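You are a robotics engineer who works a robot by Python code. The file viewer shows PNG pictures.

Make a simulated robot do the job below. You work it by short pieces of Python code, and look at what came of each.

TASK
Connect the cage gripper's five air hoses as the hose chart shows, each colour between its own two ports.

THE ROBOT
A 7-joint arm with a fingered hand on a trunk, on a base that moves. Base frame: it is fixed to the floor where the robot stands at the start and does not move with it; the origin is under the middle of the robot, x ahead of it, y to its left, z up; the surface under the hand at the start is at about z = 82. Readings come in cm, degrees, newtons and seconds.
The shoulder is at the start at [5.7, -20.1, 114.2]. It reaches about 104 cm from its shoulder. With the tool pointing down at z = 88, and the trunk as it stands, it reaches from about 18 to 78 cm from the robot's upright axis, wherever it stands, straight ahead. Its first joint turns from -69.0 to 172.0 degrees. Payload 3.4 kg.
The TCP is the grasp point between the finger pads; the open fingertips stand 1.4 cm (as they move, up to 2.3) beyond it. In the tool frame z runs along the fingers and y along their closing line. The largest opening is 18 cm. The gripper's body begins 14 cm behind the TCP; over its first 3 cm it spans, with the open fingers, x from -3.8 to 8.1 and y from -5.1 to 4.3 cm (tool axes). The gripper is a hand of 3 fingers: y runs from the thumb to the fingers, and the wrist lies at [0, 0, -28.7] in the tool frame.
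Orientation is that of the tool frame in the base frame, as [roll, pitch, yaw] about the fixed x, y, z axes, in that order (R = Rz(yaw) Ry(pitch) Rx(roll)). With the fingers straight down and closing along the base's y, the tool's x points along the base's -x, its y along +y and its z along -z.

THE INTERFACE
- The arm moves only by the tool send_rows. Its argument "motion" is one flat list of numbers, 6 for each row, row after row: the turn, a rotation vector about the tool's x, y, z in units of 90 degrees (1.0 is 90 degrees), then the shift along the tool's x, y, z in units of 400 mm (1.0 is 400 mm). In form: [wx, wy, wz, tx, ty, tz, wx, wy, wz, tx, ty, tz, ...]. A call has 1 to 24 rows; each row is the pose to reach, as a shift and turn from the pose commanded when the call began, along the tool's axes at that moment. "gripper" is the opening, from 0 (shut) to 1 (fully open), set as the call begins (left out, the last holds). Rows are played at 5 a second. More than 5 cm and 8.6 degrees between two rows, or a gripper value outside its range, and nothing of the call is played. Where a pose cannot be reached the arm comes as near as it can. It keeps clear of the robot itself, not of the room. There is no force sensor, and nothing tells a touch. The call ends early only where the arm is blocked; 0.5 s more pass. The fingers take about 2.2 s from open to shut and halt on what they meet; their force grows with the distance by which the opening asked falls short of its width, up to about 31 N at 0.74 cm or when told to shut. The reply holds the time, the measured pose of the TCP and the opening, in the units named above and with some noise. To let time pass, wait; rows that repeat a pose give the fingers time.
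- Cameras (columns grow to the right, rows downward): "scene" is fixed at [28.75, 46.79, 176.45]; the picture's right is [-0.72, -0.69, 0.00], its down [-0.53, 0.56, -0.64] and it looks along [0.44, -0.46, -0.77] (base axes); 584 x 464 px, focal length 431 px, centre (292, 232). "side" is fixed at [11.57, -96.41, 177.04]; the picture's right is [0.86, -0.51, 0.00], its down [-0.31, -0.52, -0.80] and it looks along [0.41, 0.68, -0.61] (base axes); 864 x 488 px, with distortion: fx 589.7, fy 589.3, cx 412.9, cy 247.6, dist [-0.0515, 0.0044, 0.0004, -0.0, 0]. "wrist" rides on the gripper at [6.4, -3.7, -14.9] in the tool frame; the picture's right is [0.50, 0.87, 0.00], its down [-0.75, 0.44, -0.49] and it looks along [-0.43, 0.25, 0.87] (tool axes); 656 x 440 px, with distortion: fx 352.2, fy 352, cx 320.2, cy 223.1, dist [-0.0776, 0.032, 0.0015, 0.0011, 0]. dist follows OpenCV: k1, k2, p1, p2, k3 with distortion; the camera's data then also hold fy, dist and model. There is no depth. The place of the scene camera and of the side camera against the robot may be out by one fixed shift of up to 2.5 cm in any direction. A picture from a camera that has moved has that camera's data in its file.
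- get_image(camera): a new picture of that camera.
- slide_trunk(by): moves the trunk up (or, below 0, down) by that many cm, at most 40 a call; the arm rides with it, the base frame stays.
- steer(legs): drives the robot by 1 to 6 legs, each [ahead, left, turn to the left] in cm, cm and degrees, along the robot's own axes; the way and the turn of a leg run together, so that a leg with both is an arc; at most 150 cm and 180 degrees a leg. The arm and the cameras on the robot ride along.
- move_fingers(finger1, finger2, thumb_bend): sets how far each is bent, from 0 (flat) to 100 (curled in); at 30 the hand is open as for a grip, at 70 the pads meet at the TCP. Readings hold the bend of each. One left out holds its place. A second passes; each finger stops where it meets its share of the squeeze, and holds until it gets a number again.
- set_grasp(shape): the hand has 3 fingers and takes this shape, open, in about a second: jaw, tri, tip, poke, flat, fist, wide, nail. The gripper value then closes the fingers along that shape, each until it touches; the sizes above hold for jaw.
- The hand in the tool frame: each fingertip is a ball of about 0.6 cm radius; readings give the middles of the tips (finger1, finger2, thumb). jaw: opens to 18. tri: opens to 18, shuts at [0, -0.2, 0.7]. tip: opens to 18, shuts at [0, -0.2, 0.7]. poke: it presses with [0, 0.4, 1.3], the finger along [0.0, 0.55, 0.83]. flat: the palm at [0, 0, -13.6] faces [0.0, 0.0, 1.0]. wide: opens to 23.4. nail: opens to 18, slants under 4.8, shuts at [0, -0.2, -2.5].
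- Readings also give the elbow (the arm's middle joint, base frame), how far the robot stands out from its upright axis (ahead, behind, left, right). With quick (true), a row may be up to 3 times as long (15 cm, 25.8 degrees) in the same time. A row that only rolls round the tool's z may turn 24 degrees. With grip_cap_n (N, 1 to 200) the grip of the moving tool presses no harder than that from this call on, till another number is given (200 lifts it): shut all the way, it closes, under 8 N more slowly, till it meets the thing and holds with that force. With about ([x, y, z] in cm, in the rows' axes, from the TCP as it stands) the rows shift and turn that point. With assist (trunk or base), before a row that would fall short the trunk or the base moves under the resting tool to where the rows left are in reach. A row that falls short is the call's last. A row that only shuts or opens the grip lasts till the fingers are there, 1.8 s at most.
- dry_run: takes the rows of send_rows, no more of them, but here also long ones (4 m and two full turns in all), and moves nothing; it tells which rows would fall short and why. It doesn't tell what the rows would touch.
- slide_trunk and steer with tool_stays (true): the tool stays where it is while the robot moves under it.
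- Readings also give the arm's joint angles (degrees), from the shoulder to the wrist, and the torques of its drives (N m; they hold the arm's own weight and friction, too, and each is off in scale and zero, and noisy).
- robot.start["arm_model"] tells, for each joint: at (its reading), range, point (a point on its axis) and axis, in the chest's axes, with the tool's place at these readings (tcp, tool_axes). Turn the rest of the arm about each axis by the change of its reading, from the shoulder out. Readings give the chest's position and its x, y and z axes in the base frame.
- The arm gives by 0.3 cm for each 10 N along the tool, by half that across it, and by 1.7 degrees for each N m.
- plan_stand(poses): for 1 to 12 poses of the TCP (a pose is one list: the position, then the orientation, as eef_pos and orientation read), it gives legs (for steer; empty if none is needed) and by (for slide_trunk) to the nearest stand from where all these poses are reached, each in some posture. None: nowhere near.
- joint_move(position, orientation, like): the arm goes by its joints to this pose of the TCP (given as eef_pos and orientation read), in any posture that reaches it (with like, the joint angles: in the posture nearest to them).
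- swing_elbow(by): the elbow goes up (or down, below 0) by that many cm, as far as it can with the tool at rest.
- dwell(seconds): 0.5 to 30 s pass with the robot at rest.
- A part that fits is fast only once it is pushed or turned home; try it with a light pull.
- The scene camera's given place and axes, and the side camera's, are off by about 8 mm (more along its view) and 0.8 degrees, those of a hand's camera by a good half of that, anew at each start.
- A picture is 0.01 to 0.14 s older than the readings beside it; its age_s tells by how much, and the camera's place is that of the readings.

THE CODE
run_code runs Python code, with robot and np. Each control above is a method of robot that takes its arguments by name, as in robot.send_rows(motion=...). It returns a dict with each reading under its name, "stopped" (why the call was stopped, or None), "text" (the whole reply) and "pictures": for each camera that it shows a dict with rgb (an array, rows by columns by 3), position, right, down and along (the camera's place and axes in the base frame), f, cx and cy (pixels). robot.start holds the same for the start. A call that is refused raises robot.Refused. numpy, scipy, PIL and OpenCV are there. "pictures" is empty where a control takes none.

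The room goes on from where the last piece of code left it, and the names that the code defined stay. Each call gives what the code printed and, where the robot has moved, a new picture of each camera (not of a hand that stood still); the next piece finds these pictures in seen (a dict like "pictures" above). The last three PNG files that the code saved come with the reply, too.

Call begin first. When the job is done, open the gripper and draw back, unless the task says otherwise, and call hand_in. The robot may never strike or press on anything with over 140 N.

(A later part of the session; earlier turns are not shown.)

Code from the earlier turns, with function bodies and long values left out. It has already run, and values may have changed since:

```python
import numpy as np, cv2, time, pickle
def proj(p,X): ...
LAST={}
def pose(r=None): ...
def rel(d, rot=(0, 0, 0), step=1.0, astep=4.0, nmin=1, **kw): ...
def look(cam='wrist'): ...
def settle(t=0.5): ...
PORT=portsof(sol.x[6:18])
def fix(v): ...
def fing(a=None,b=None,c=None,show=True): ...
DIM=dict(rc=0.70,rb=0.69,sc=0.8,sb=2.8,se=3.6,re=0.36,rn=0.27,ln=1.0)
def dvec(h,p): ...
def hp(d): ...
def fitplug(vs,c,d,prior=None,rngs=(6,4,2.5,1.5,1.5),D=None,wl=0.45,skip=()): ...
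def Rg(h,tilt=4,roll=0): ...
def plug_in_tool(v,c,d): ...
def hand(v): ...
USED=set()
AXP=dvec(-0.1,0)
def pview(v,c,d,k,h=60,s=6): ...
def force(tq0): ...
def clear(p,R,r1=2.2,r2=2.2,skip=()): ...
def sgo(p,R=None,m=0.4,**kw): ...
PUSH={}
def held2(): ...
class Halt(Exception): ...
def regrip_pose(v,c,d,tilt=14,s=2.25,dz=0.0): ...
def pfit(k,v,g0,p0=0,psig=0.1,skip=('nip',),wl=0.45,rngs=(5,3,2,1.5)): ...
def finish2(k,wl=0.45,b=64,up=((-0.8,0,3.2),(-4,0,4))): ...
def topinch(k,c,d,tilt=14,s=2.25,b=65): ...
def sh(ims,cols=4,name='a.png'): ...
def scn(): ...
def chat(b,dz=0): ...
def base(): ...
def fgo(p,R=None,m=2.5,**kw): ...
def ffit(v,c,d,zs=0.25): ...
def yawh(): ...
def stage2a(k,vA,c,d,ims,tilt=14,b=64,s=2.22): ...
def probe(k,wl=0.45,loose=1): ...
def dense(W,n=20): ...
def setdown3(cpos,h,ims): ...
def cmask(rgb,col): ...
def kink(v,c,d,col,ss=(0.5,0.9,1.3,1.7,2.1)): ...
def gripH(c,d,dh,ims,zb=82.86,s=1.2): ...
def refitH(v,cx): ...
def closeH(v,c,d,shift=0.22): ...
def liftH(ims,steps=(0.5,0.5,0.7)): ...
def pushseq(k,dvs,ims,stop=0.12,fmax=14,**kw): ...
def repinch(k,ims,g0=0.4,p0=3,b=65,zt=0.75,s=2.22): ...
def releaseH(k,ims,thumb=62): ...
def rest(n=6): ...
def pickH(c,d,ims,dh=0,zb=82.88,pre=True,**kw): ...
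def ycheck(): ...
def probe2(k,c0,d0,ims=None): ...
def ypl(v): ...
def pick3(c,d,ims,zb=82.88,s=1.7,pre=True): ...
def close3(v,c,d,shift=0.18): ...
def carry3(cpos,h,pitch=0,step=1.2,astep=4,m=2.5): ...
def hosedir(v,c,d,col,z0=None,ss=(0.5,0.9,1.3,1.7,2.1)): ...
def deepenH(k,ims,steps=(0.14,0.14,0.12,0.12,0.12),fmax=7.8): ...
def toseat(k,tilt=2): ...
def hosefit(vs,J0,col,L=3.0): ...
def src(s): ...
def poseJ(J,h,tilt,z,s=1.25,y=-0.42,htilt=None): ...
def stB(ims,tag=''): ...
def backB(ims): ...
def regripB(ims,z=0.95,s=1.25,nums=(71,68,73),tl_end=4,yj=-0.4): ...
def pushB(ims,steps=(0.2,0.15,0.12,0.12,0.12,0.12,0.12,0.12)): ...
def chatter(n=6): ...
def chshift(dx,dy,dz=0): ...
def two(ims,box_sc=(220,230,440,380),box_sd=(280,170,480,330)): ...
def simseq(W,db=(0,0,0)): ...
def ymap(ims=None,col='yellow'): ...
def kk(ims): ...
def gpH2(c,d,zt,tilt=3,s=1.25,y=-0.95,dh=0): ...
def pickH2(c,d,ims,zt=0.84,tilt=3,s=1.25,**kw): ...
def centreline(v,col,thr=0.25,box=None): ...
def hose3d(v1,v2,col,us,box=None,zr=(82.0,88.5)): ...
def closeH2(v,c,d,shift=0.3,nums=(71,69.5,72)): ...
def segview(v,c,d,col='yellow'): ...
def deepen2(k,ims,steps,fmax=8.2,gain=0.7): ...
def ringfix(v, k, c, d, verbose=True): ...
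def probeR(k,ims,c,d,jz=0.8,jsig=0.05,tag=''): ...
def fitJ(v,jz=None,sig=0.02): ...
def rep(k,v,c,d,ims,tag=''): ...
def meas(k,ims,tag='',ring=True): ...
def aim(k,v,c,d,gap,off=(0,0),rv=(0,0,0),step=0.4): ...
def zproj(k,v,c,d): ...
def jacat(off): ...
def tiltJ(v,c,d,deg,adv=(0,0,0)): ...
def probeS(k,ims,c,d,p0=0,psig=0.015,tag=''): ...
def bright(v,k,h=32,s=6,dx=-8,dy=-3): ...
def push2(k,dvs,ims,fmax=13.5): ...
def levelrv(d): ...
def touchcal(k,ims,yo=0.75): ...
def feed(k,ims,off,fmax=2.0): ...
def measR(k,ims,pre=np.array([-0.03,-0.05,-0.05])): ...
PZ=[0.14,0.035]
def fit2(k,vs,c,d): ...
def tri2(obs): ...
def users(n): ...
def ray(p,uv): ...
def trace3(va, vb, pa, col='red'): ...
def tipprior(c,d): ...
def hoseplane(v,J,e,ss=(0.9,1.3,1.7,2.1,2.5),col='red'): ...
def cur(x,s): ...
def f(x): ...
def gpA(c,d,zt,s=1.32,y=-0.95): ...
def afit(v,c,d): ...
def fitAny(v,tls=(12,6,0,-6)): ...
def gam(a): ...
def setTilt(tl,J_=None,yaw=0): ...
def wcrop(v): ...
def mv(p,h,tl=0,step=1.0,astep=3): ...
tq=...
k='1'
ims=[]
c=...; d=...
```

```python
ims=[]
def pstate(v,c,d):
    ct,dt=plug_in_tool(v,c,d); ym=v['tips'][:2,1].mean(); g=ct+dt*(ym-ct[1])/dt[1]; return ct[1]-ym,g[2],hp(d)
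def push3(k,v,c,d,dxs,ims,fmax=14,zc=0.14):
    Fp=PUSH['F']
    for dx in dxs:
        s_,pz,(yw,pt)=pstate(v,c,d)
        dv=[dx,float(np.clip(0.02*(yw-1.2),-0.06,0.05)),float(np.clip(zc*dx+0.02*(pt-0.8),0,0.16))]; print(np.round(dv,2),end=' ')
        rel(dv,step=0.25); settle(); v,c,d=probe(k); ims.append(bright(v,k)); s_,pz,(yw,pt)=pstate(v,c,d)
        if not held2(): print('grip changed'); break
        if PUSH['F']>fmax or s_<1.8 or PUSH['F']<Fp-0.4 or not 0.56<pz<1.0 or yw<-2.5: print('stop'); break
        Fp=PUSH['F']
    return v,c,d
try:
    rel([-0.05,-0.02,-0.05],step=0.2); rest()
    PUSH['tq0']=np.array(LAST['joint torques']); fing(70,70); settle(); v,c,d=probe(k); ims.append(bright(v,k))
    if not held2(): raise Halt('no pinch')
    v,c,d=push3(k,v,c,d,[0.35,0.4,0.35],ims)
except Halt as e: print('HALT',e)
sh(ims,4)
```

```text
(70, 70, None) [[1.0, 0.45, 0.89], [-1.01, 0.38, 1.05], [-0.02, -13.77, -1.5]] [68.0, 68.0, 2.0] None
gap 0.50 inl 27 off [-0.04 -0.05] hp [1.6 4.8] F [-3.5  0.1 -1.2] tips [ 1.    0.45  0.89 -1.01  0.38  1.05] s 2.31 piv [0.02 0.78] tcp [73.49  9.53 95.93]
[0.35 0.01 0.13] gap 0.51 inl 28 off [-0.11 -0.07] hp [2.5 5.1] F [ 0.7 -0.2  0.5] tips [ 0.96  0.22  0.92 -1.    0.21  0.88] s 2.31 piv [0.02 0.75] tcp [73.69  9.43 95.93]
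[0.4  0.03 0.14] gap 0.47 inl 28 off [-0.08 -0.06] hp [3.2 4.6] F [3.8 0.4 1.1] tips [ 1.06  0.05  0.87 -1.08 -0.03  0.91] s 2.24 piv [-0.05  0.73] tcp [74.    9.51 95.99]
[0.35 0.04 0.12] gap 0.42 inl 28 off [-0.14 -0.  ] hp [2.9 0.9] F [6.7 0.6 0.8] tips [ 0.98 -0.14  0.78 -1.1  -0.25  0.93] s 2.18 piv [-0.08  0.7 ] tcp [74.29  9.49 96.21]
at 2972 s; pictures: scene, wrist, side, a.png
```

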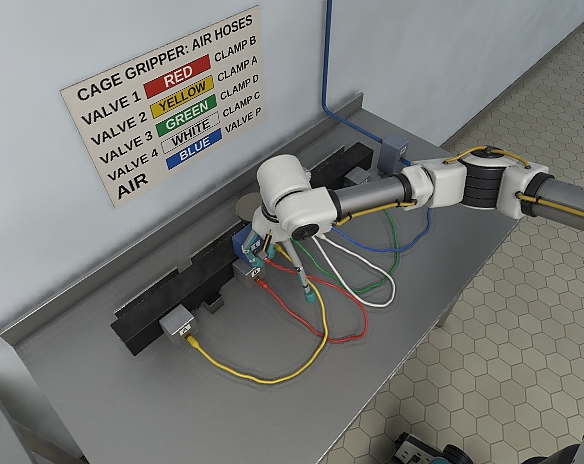

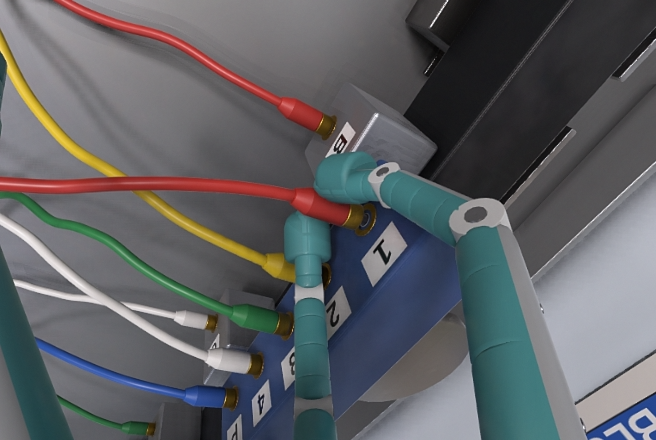

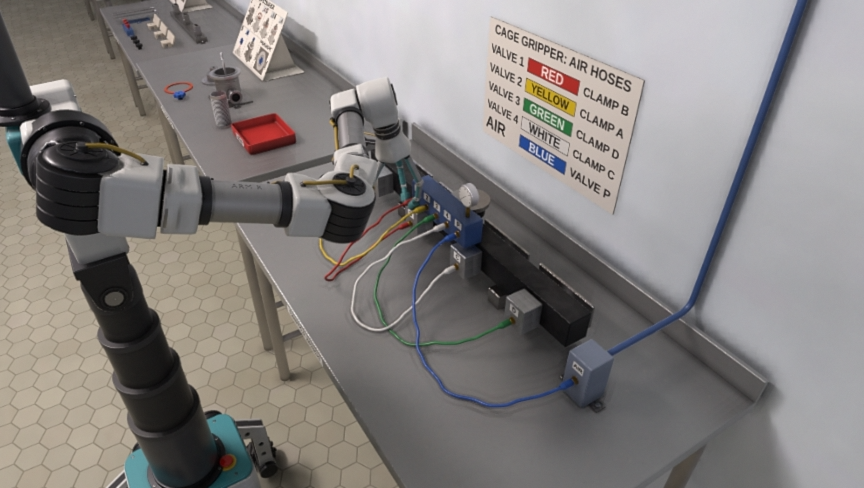

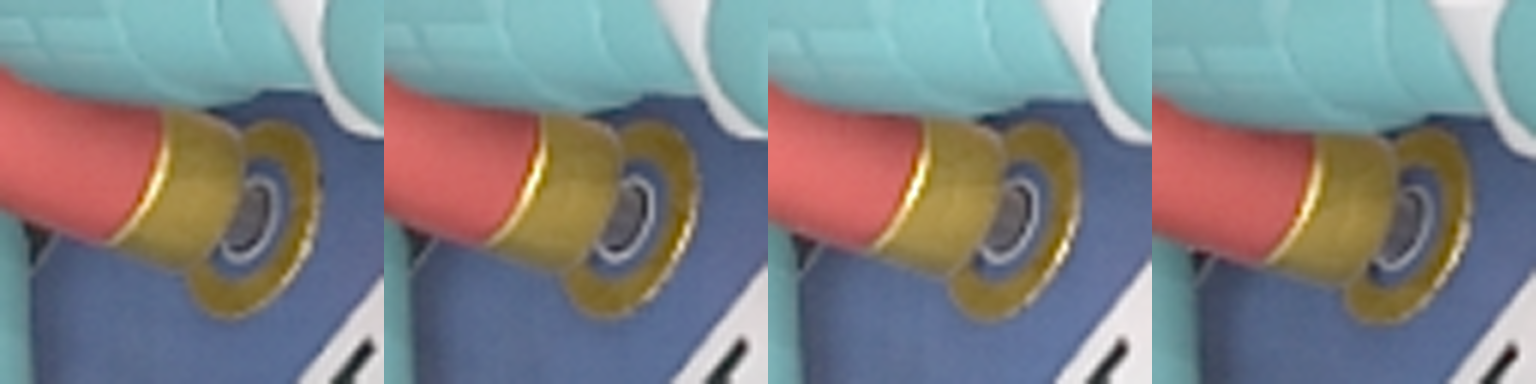

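```python
ims=[]
try:
    v,c,d=push3(k,v,c,d,[0.35,0.3],ims,zc=0.2)
except Halt as e: print('HALT',e)
sh(ims,4)
```

```text
[0.35 0.03 0.07] gap 0.36 inl 24 off [-0.09 -0.01] hp [2.6 1.9] F [8.9 0.9 1. ] tips [ 0.87 -0.4   0.8  -1.03 -0.43  0.77] s 2.20 piv [-0.11  0.65] tcp [74.56  9.58 96.18]
[0.3  0.03 0.08] gap 0.47 inl 29 off [-0.08  0.02] hp [-0.7 -0.6] F [10.5  0.3  1.1] tips [ 0.93 -0.57  0.65 -1.12 -0.63  0.81] s 2.22 piv [-0.1   0.59] tcp [74.6   9.71 96.28]
at 2975 s; pictures: scene, wrist, side, a.png
```

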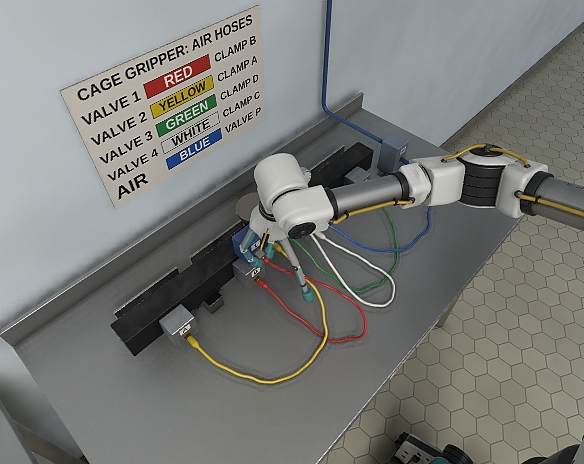

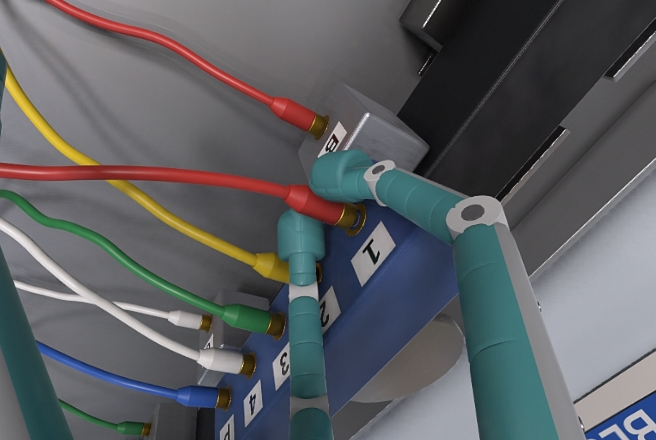

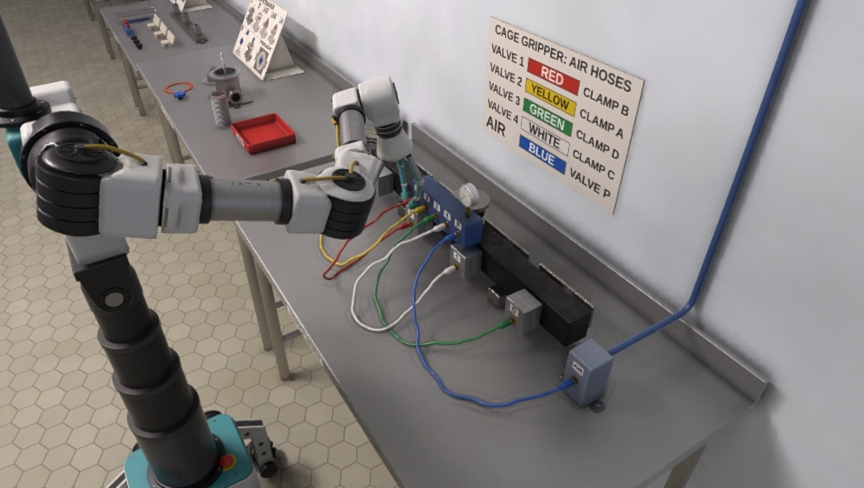

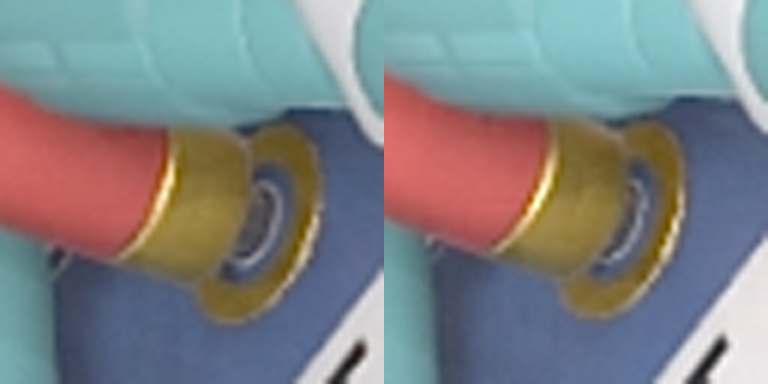

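```python
ims=[]
try:
    Fp=PUSH['F']
    for dx in (0.25,0.2):
        s_,pz,(yw,pt)=pstate(v,c,d)
        dv=[dx,float(np.clip(0.02*(yw-1.2),-0.05,0.04)),float(np.clip(0.18*dx+0.02*(pt-0.8),0,0.1))]; print(np.round(dv,2),end=' ')
        rel(dv,step=0.25); settle(); v,c,d=probe(k); ims.append(bright(v,k)); s_,pz,(yw,pt)=pstate(v,c,d)
        if not held2() or PUSH['F']<Fp-0.4 or v['tips'][:2,2].mean()-pz>0.27 or yw<-3: print('stop'); break
        Fp=PUSH['F']
except Halt as e: print('HALT',e)
sh(ims,4)
```

```text
[ 0.25 -0.04  0.02] gap 0.33 inl 27 off [-0.06 -0.01] hp [ 1.4 -1.2] F [11.7  0.6  0.9] tips [ 0.9  -0.65  0.65 -1.12 -0.63  0.81] s 2.14 piv [-0.09  0.57] tcp [74.86  9.63 96.27]
[0.2 0.  0. ] gap 0.01 inl 27 off [-0.04  0.04] hp [ 0.9 -2.5] F [9.1 0.2 1.1] tips [ 0.9  -0.65  0.65 -1.12 -0.63  0.81] s 2.15 piv [-0.13  0.64] tcp [75.15  9.71 96.43]
stop
at 2977 s; pictures: scene, wrist, side, a.png
```

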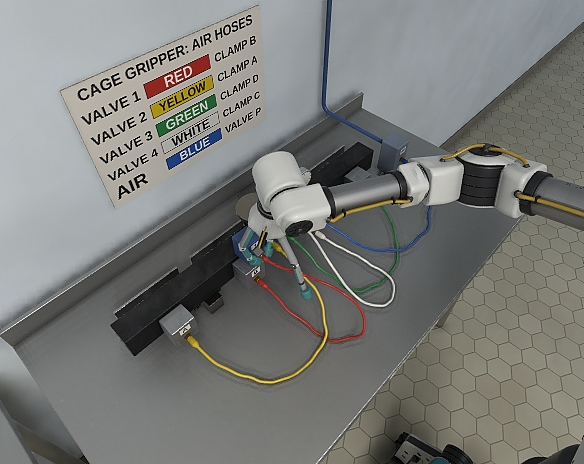

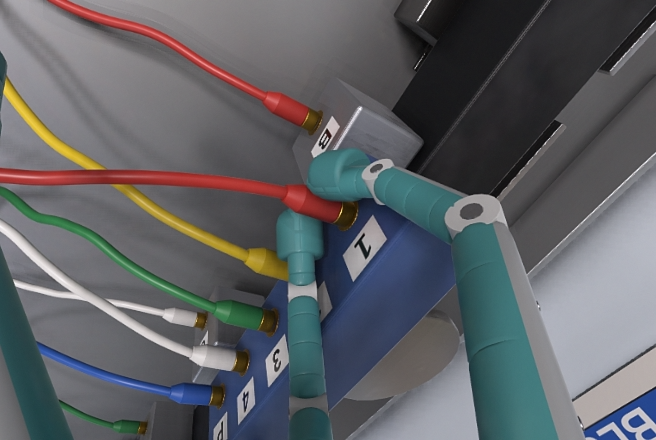

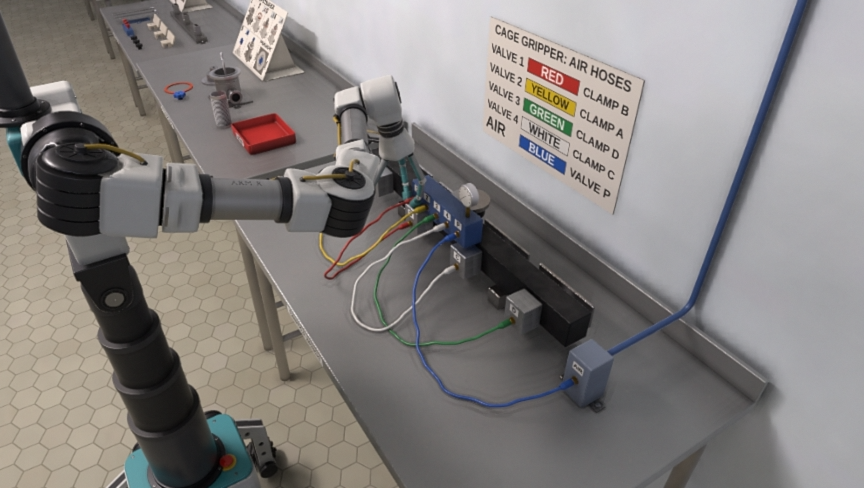

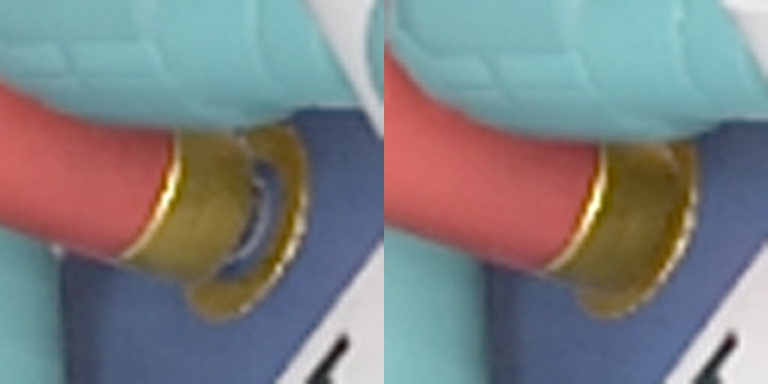

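```python
ims=[]
try:
    rel([0.12,0,-0.03],step=0.25); settle(); v,c,d=probe(k); ims.append(bright(v,k))
    rel([-0.5,0,-0.15],step=0.3); settle(); v,c,d=probe(k)
    im2=finish2(k,b=65)
    ims+= [cv2.resize(i,ims[0].shape[1::-1]) for i in im2]
except Halt as e: print('HALT',e)
sh(ims,3)
```

```text
gap -0.08 inl 27 off [-0.11  0.01] hp [ 1.1 -1. ] F [10.1 -0.3  1.1] tips [ 0.9  -0.65  0.65 -1.12 -0.63  0.81] s 2.11 piv [-0.1   0.58] tcp [75.31  9.6  96.29]
gap -0.04 inl 26 off [-0.07  0.02] hp [0.9 0.2] F [ 4.9 -0.3 -0.1] tips [ 0.99 -0.53  0.82 -1.04 -0.52  0.75] s 2.26 piv [-0.08  0.61] tcp [75.    9.63 96.26]
gap 0.02 inl 24 off [-0.01 -0.03] hp [1.2 0.5] F [-5.1 -1.   0.6] tips [ 1.    0.41  0.9  -0.9   0.42  0.94] s 2.27 piv [-0.    0.79] tcp [73.97  9.61 96.15]
gap -0.21 inl 22 off [-0.05 -0.  ] hp [3.  0.2] F [-8.1 -1.1  1. ] tips [ 0.98  0.68  1.06 -0.95  0.75  0.99] s 2.30 piv [-0.03  0.93] tcp [73.84  9.52 96.24]
gap -0.00 inl 40 off [-0.17 -0.  ] hp [ 1.7 -2.4] F [-0.1  0.1  0.2] tips [ 1.49  0.9   0.66 -1.58  0.89  0.72] s 2.73 piv [-0.04  0.83] tcp [73.01  9.44 96.23]
DONE 1 gaps 0.021257320802718027 -0.2112573327610363 -0.0031051076476984463
at 2989 s; pictures: scene, wrist, side, a.png
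```

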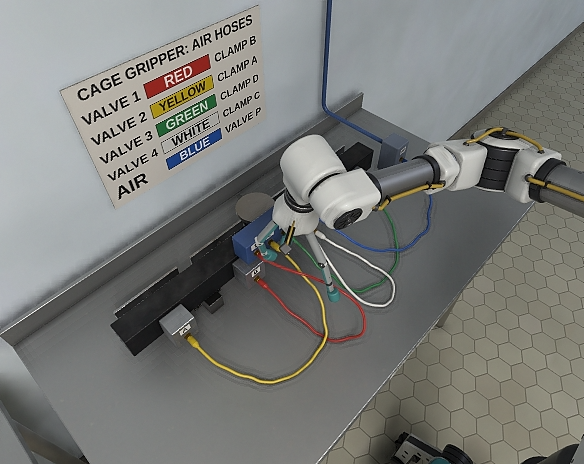

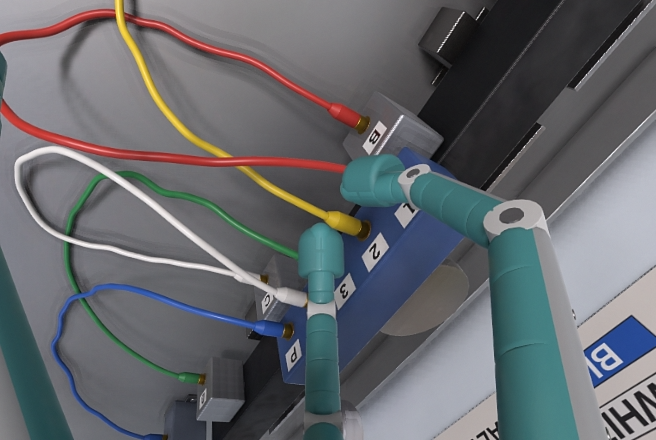

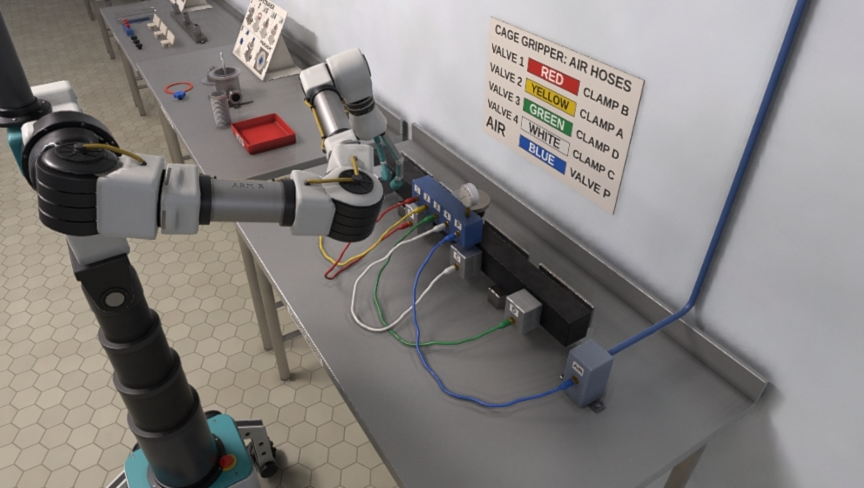

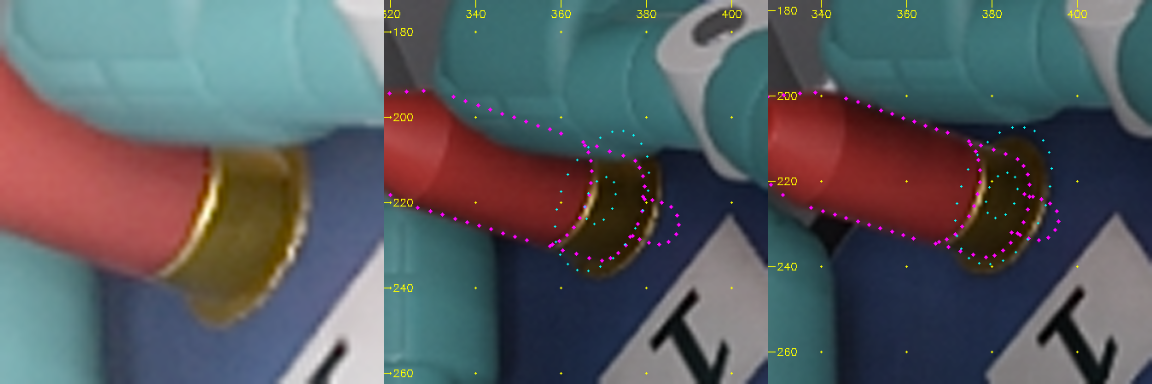

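```python
print({k_:np.round(p_,1) for k_,p_ in PORT.items()})
INS={}
R=Rg(0,10)
ok=sgo(np.array([65,10,104.]),R,step=1.5)
fing(35,35,35); settle(1.0)
for y in (24,12,2,-8,-24,-38):
    p=np.array([66,y,103.]); print(y,clear(p,R)[0])
    if fgo(p,R,step=2.5):
        rest(); INS[y]=fix(look())
def crop_port(k_):
    best=None
    for y,v in INS.items():
        u=np.ravel(proj(v,PORT[k_]))[:2]
        if not(40<u[0]<616 and 40<u[1]<400): continue
        P=np.array([PORT[k_],PORT[k_]-[1.5,0,0]])
        sc=abs(v['position'][1]-PORT[k_][1])
        x0,y0=int(u[0]),int(u[1]); pa=v['rgb'][y0-14:y0+14,x0-14:x0+14].astype(int)
        teal=((pa[...,1]-pa[...,0]>30)&(pa[...,2]-pa[...,0]>25)&(abs(pa[...,1]-pa[...,2])<22)).mean()
        sc+=200*teal
        if best is None or sc<best[0]: best=(sc,v,u,y)
    if best is None: return np.zeros((360,360,3),np.uint8)
    _,v,u,y=best; x0,y0=int(u[0]),int(u[1]); im=cv2.resize(np.ascontiguousarray(gam(v['rgb'][y0-30:y0+30,x0-38:x0+22])),(360,360),interpolation=cv2.INTER_CUBIC)
    cv2.putText(im,'%s (%d)'%(k_,y),(5,25),0,0.8,(255,0,255),2); return im
ims=[crop_port(k_) for k_ in ('1','2','3','4','P','B','A','D','C','AIR')]
sh(ims,5)
```

```text
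{'A': array([76. , 32.1, 87.5]), 'B': array([75.9, 11.3, 87.5]), 'C': array([75.9, -9.5, 87.5]), 'D': array([ 75.8, -30.4,  87.5]), '1': array([76.9,  9.7, 95.5]), '2': array([76.9,  5.3, 95.5]), '3': array([76.9,  0.9, 95.5]), '4': array([76.9, -3.5, 95.5]), 'P': array([76.9, -7.9, 95.5]), 'AIR': array([ 75.8, -49.2,  87.5])}
(35, 35, 35) [[7.32, 4.22, 0.8], [-7.26, 4.2, 0.77], [-0.01, -8.47, 0.67]] [35.0, 35.0, 36.0] None
24 (6.98, 'valve', 19)
sim [ 78.  -0. -78.  83.  66. -98.  79.] (19.9, 'top') 0.000
   at [ 65.9  23.9 102.9] [77.5, -0.2, -78.1, 83.6, 65.4, -98.7, 79.5] [45.78, -8.92, 124.8] [(19.9, 'top'), (33.5, 'wall')]
12 (6.19, 'valve', 17)
sim [  75.   17.  -75.   99.   67. -100.   77.] (19.8, 'top') 0.000
   at [ 66.   12.2 103. ] [74.9, 15.9, -75.1, 98.5, 66.5, -100.7, 77.6] [44.82, -19.71, 123.6] [(20.0, 'top'), (33.4, 'wall')]
2 (5.98, 'gauge', 19)
sim [ 73.  30. -72. 107.  68. -99.  72.] (19.9, 'top') 0.000
   at [ 65.9   1.9 103.1] [73.2, 29.4, -72.6, 107.1, 68.2, -99.7, 72.1] [41.96, -28.14, 123.26] [(20.1, 'top'), (33.5, 'wall')]
-8 (6.2, 'valve', 1)
sim [ 71.  42. -70. 111.  70. -97.  64.] (19.9, 'top') 0.000
   at [ 66.  -8. 103.] [71.9, 41.5, -70.5, 111.2, 69.7, -97.3, 65.0] [38.04, -35.39, 123.83] [(20.1, 'top'), (33.5, 'wall')]
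-24 (7.32, 'gauge', 3)
sim [ 70.  58. -67. 108.  74. -91.  47.] (19.9, 'top') 0.000
   at [ 65.7 -24.  103. ] [69.4, 58.0, -66.7, 109.4, 73.4, -91.9, 48.1] [29.9, -43.54, 126.02] [(20.1, 'top'), (33.6, 'wall')]
-38 (10.28, 'air', 17)
sim [ 69.  67. -65.  98.  77. -87.  29.] (19.9, 'top') 0.000
   at [ 66.2 -38.1 102.9] [67.6, 66.4, -63.2, 98.5, 76.9, -88.2, 29.5] [25.56, -46.28, 127.57] [(20.2, 'top'), (33.3, 'wall')]
at 3005 s; pictures: scene, wrist, side, a.png
```

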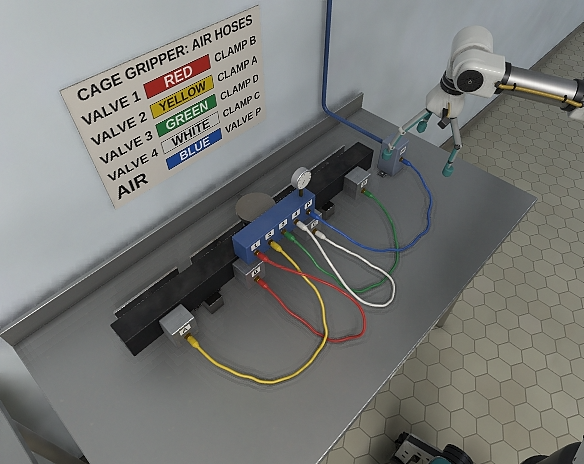

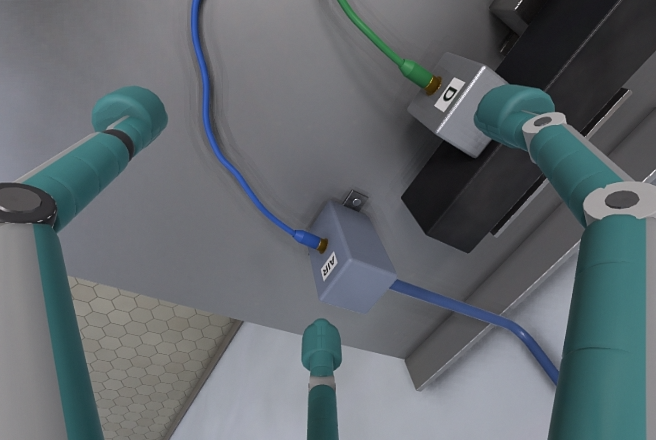

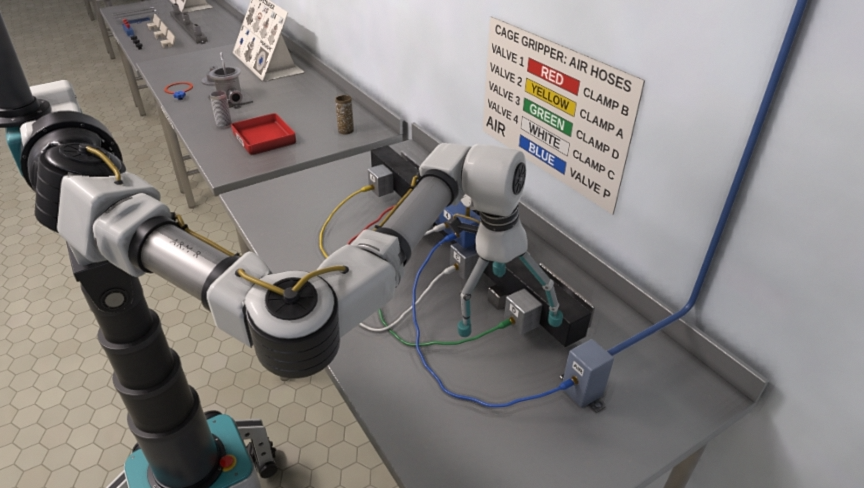

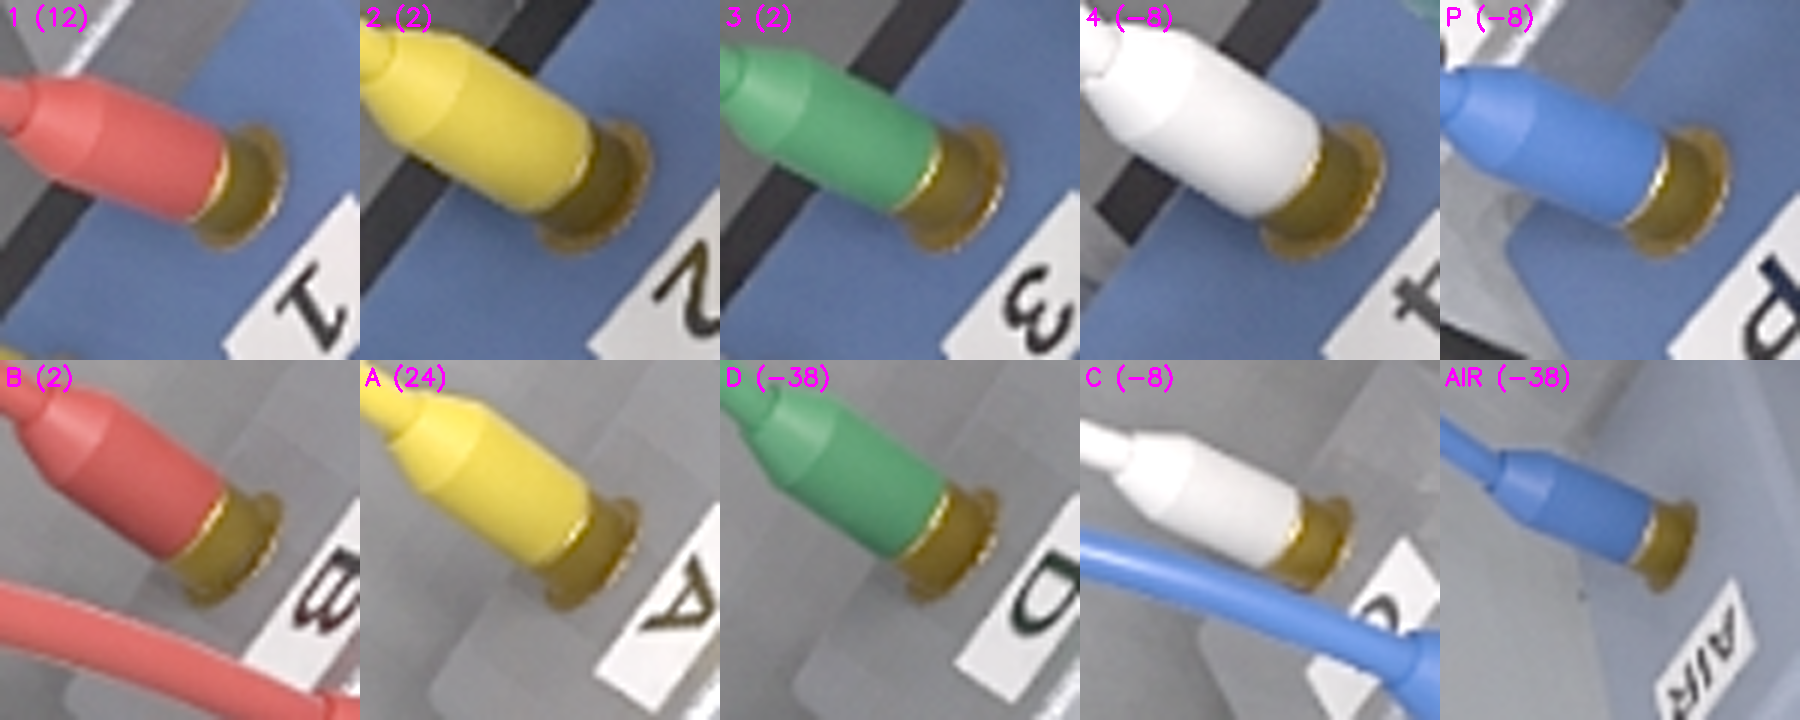

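```python
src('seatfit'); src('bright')
ims=[]
for k_ in ('1','2','3','4','P','B'):
    for y in (12,2,-8):
        v=INS[y]; u=np.ravel(proj(v,PORT[k_]))[:2]; x0,y0=int(u[0]),int(u[1])
        if 20<x0<636 and 20<y0<420:
            im=cv2.resize(np.ascontiguousarray(gam(v['rgb'][y0-15:y0+15,x0-17:x0+13])),(300,300),interpolation=cv2.INTER_CUBIC)
        else: im=np.zeros((300,300,3),np.uint8)
        cv2.putText(im,'%s (%d)'%(k_,y),(5,25),0,0.7,(255,0,255),2); ims.append(im)
ims=[ims[3*j+i] for i in range(3) for j in range(6)]
sh(ims,6)
```

```text
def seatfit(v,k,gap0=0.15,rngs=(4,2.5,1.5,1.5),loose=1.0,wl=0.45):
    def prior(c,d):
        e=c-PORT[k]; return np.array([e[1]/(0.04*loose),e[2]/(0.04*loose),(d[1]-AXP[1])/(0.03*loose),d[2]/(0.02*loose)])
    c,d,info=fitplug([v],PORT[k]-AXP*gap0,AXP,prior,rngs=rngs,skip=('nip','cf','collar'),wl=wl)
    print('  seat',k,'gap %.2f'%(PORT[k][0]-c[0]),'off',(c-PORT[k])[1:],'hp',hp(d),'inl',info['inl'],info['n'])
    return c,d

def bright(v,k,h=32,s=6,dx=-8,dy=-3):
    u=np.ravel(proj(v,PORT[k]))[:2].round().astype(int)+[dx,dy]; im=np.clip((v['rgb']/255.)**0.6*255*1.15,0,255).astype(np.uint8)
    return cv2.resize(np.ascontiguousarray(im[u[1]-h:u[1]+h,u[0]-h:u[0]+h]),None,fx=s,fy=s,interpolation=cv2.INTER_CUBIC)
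at 3005 s; pictures: a.png
```

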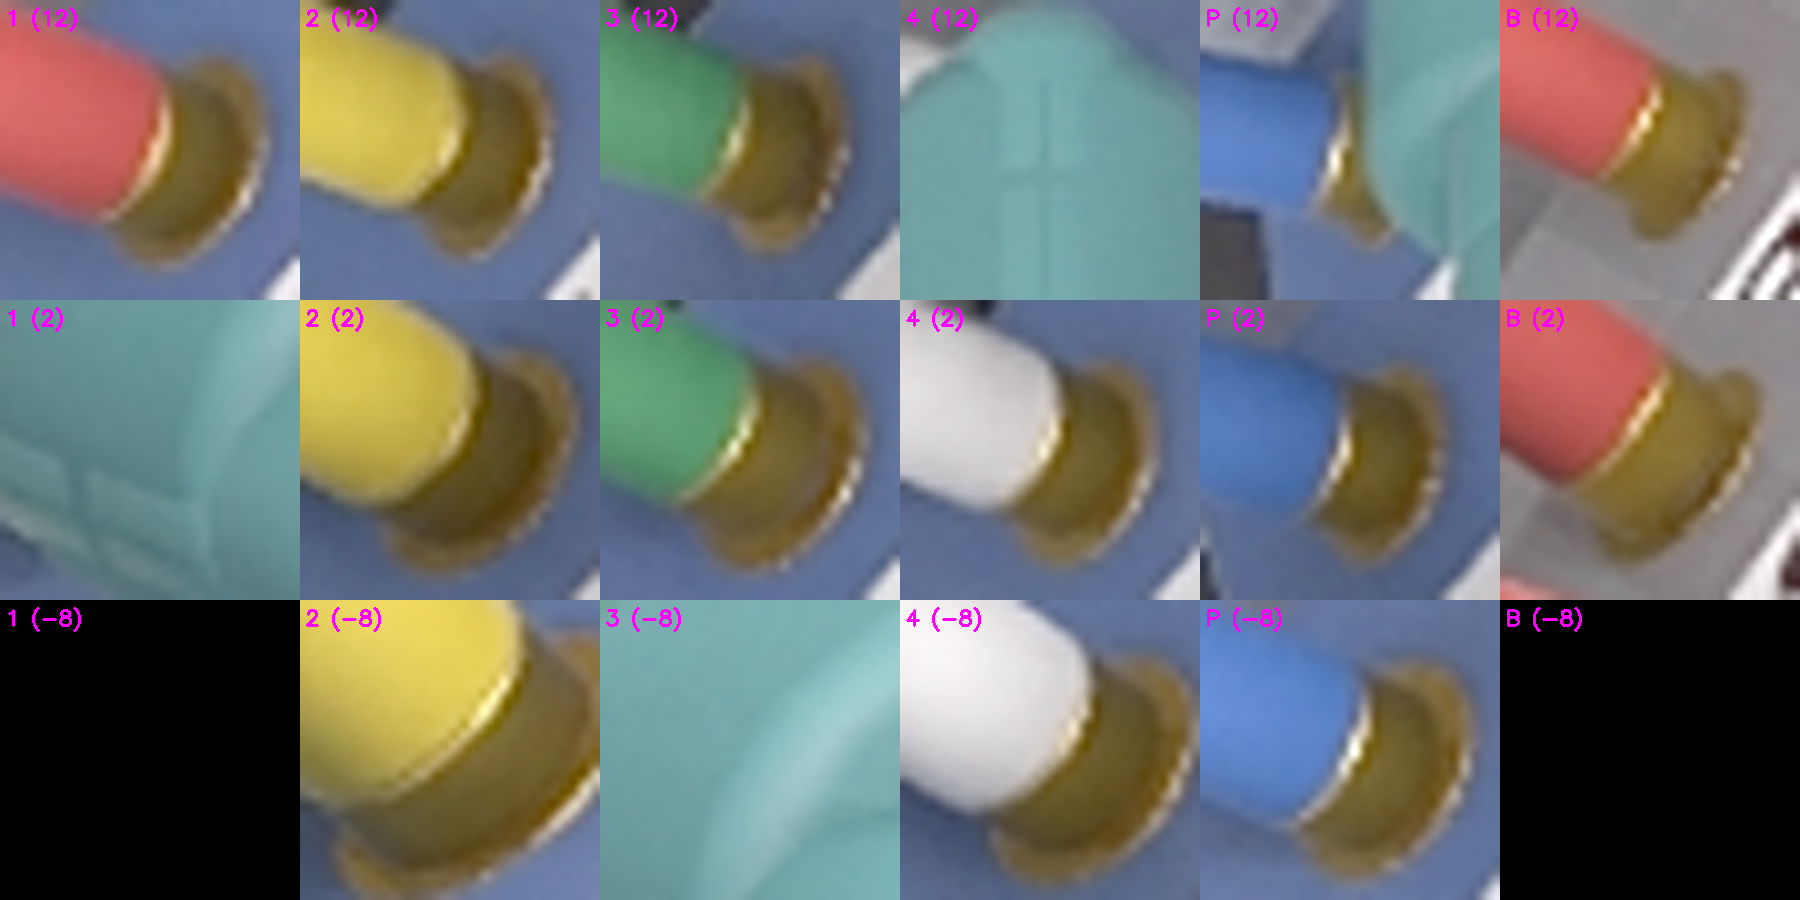

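```python
def gapm(v,k_):
    v2=ringfix(v,k_,PORT[k_]-AXP*0.1,AXP,verbose=False)
    def prior(c,d):
        e=c-PORT[k_]; return np.array([e[1]/0.03,e[2]/0.02,(d[1]-AXP[1])/0.05,d[2]/0.04])
    c,d,info=fitplug([v2],PORT[k_]-AXP*0.08,AXP,prior,rngs=(3,2,1.5,1.5),skip=('nip','cf','collar'),wl=1.0)
    return round(float(PORT[k_][0]-c[0]),2),np.round(hp(d),1).tolist(),info['inl'],v2,c,d
ims=[]
for k_,ys in (('1',(12,24)),('2',(12,2)),('3',(12,2)),('4',(2,-8)),('P',(2,-8)),('B',(12,2)),('A',(24,)),('C',(-8,2)),('D',(-24,-38)),('AIR',(-38,))):
    out=[]
    for y in ys:
        try:
            r=gapm(INS[y],k_); out.append(r[:3])
            if y==ys[0]: ims.append(pview(r[3],r[4],r[5],k_,30,5))
        except Exception as e: out.append(str(e)[:30])
    print(k_,out)
sh(ims,5)
```

```text
1 [(0.02, [1.3, -2.1], 40), (-0.17, [4.2, -2.3], 9)]
2 [(-0.05, [-0.4, -0.4], 40), 'too many indices for array: ar']
3 [(0.1, [-1.4, 1.1], 40), 'too many indices for array: ar']
4 [(-0.0, [-1.3, 0.5], 40), 'too many indices for array: ar']
P [(0.04, [1.5, -0.7], 39), 'too many indices for array: ar']
B [(0.11, [-0.3, 0.8], 40), (0.13, [0.5, 0.6], 40)]
A [(-0.02, [-0.2, -1.2], 37)]
C [(0.02, [0.8, -1.0], 37), (-0.01, [-0.0, -0.9], 40)]
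D [(0.01, [-0.8, 0.2], 39), (0.03, [-0.4, 0.1], 40)]
AIR [(-0.02, [-2.2, 0.7], 40)]
at 3005 s; pictures: a.png
```

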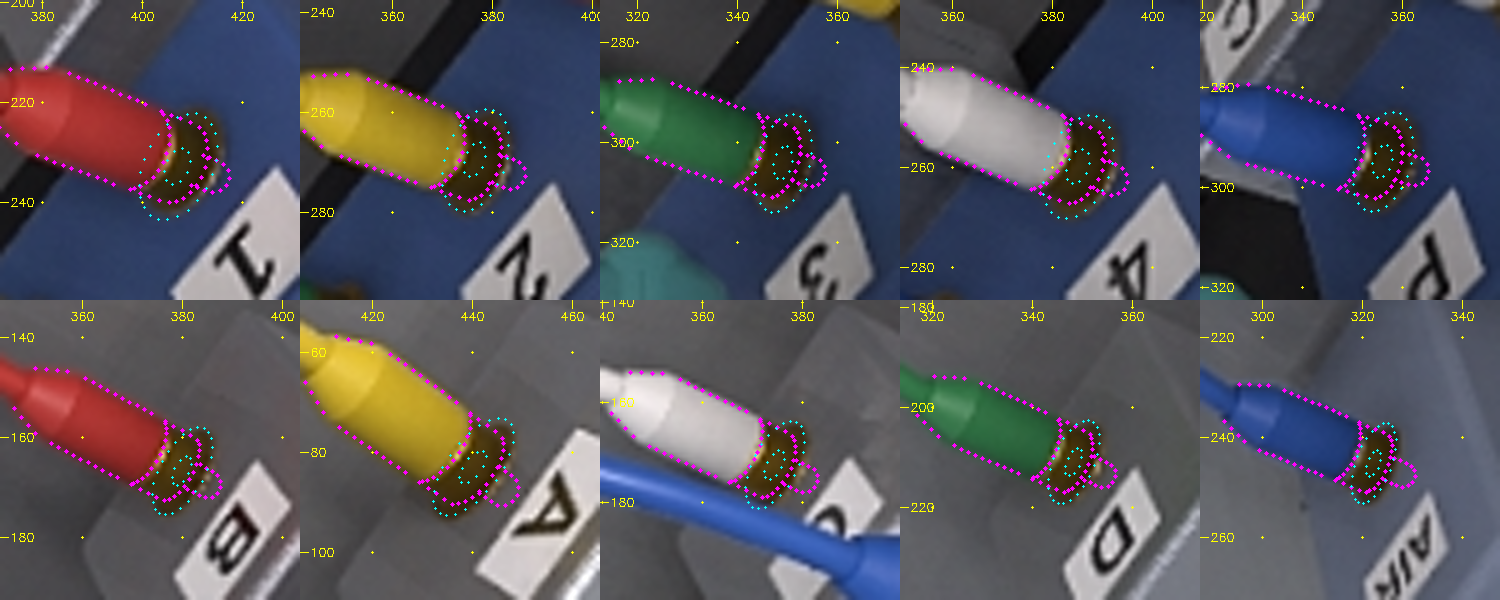

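```python
ims=[]; k='3'; DIM.update(rb=0.675,re=0.38)
try:
    if not fgo(np.array([66,1,104.]),Rg(0,14),step=2.5): raise Halt('m')
    USED.discard('3')
    c=PORT[k]-AXP*0.11; d=dvec(-1,1)
    v=topinch(k,c,d,tilt=14,s=2.3,b=65.3); c_,d_=pfit(k,v,0.11,1,psig=0.03); ims.append(pview(v,c_,d_,k,45,4))
    for dz in (0.5,-0.1):
        regrip_pose(v,c,d,tilt=14,s=2.3,dz=dz); rest(); v=fix(look())
        if dz>0: tq=np.array(LAST['joint torques'])
        c_,d_=pfit(k,v,0.11,1,psig=0.03); ims.append(pview(v,c_,d_,k,45,4)); print(force(tq)[:3],np.ravel(LAST['fingertips']))
    r=gapm(v,k); print(r[:3]); c_,d_=pfit(k,r[3],0.11,1,psig=0.03); ims.append(cv2.resize(bright(v,k),(360,360)))
except Halt as e: print('HALT',e)
sh(ims,4)
```

```text
sim [ 72.  31. -72. 111.  64. -99.  73.] (20.3, 'top') 0.000
   at [ 66.    1.2 104. ] [72.8, 31.3, -72.4, 111.2, 64.6, -99.7, 74.0] [41.27, -29.48, 123.1] [(20.9, 'top'), (33.8, 'wall')]
(65.3, 65.3, 0) [[1.59, 0.93, 0.74], [-1.53, 0.95, 0.78], [0.0, -13.8, -1.49]] [65.0, 65.0, 0.0] None
gap 0.14 off [-0.05  0.03] hp [-0.4  2.5] inl 36 39 c [0.04 2.94 3.59] at y=.62 [0.07 0.62 3.12]
clear [(0.22, 'plug2', 3), (0.29, 'plug4', 19), (0.5, 'valve', 3)]
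gap 0.08 off [-0.04 -0.07] hp [-0.9  1.8] inl 54 58 c [-0.09  2.68  1.84] at y=.62 [-0.07  0.62  1.4 ]
[0. 0. 0.] [  1.59   0.93   0.74  -1.53   0.95   0.78   0.   -13.8   -1.49]
clear [(-0.18, 'plug2', 3), (-0.08, 'plug4', 19), (0.5, 'valve', 3)]
gap 0.08 off [-0.15  0.02] hp [-0.6  2.3] inl 58 60 c [-0.13  2.9   1.43] at y=.62 [-0.1   0.62  0.96]
[-0.441 -0.297  0.409] [  1.59   0.93   0.74  -1.53   0.95   0.78   0.   -13.8   -1.49]
(0.13, [-1.4, 1.5], 36)
gap 0.16 off [-0.01 -0.04] hp [-0.5  2.6] inl 58 60 c [-0.11  2.89  1.4 ] at y=.62 [-0.09  0.62  0.93]
at 3018 s; pictures: scene, wrist, side, a.png
```

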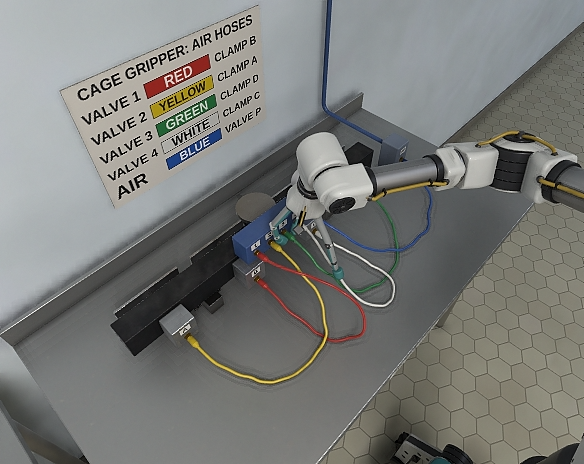

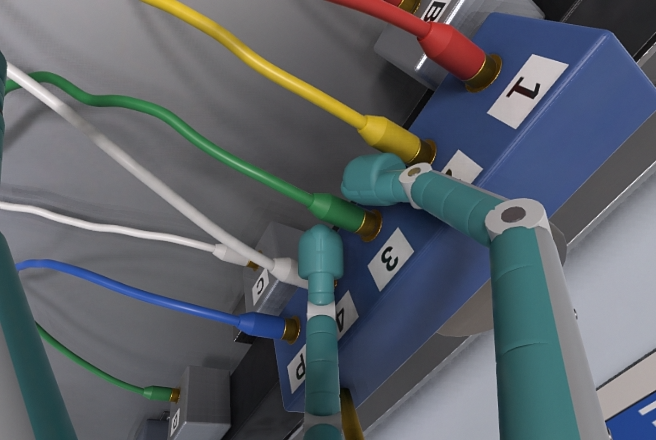

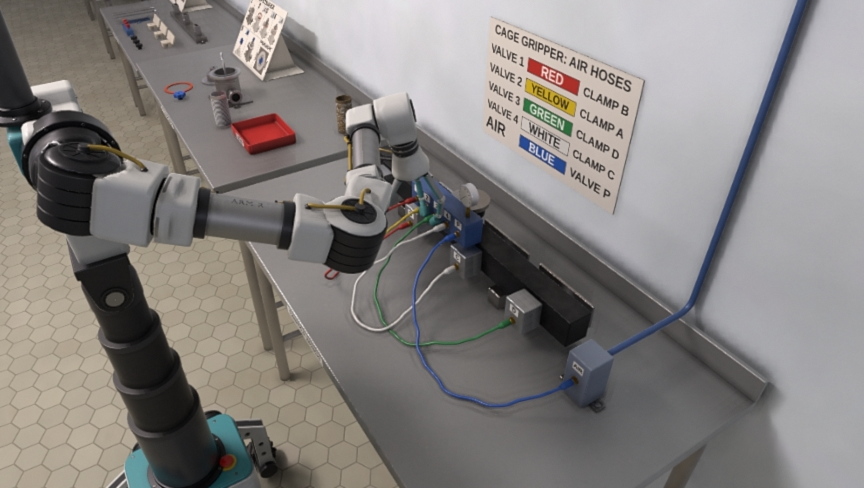

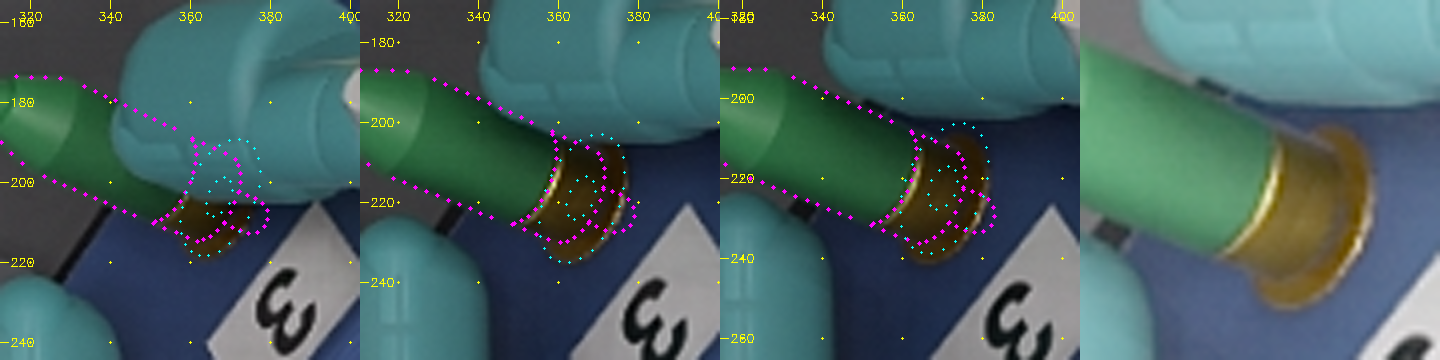

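```python
ims=[]
try:
    rel([0,-0.07,-0.18],step=0.2); rest(); v=fix(look()); v=ringfix(v,k,PORT[k]-AXP*0.1,AXP,verbose=False); c_,d_=pfit(k,v,0.12,1.5,psig=0.03); ims.append(bright(v,k))
    PUSH['tq0']=np.array(LAST['joint torques']); fing(70,70); settle(); v,c,d=probe(k); ims.append(bright(v,k))
    if not held2(): raise Halt('no pinch')
    for dx in (0.4,0.4,0.4):
        rel([dx,0,0.2*dx],step=0.25); settle(); v,c,d=probe(k); ims.append(bright(v,k)); s_,pz,(yw,pt)=pstate(v,c,d)
        if not held2() or v['tips'][:2,2].mean()-pz>0.3: print('stop'); break
except Halt as e: print('HALT',e)
sh(ims,5)
```

```text
gap 0.15 off [-0.04 -0.03] hp [-0.5  2.6] inl 59 59 c [0.01 2.97 1.14] at y=.62 [0.03 0.62 0.66]
(70, 70, None) [[0.95, 0.4, 1.02], [-1.12, 0.42, 0.99], [0.0, -13.8, -1.49]] [67.0, 67.0, 0.0] None
gap 0.08 inl 24 off [-0.02 -0.02] hp [-1.   5.8] F [-2.7  0.  -2.1] tips [ 0.95  0.4   1.02 -0.9   0.37  1.11] s 2.43 piv [0.04 0.98] tcp [73.77  0.83 96.11]
gap 0.11 inl 27 off [-0.03 -0.04] hp [0. 8.] F [ 1.9  0.7 -1.1] tips [ 0.94  0.2   1.04 -1.1   0.16  1.05] s 2.39 piv [-0.01  1.  ] tcp [74.    0.82 96.07]
gap 0.08 inl 26 off [ 0.01 -0.02] hp [-0.3  7.7] F [ 4.6  0.5 -0.5] tips [ 1.02 -0.01  0.96 -1.09  0.01  1.  ] s 2.33 piv [0. 1.] tcp [74.26  0.87 96.16]
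gap 0.08 inl 26 off [-0.06 -0.03] hp [-0.4  7.6] F [7.2 0.3 0.7] tips [ 0.98 -0.22  0.94 -1.04 -0.24  0.94] s 2.29 piv [0.03 0.94] tcp [74.55  0.77 96.16]
at 3024 s; pictures: scene, wrist, side, a.png
```

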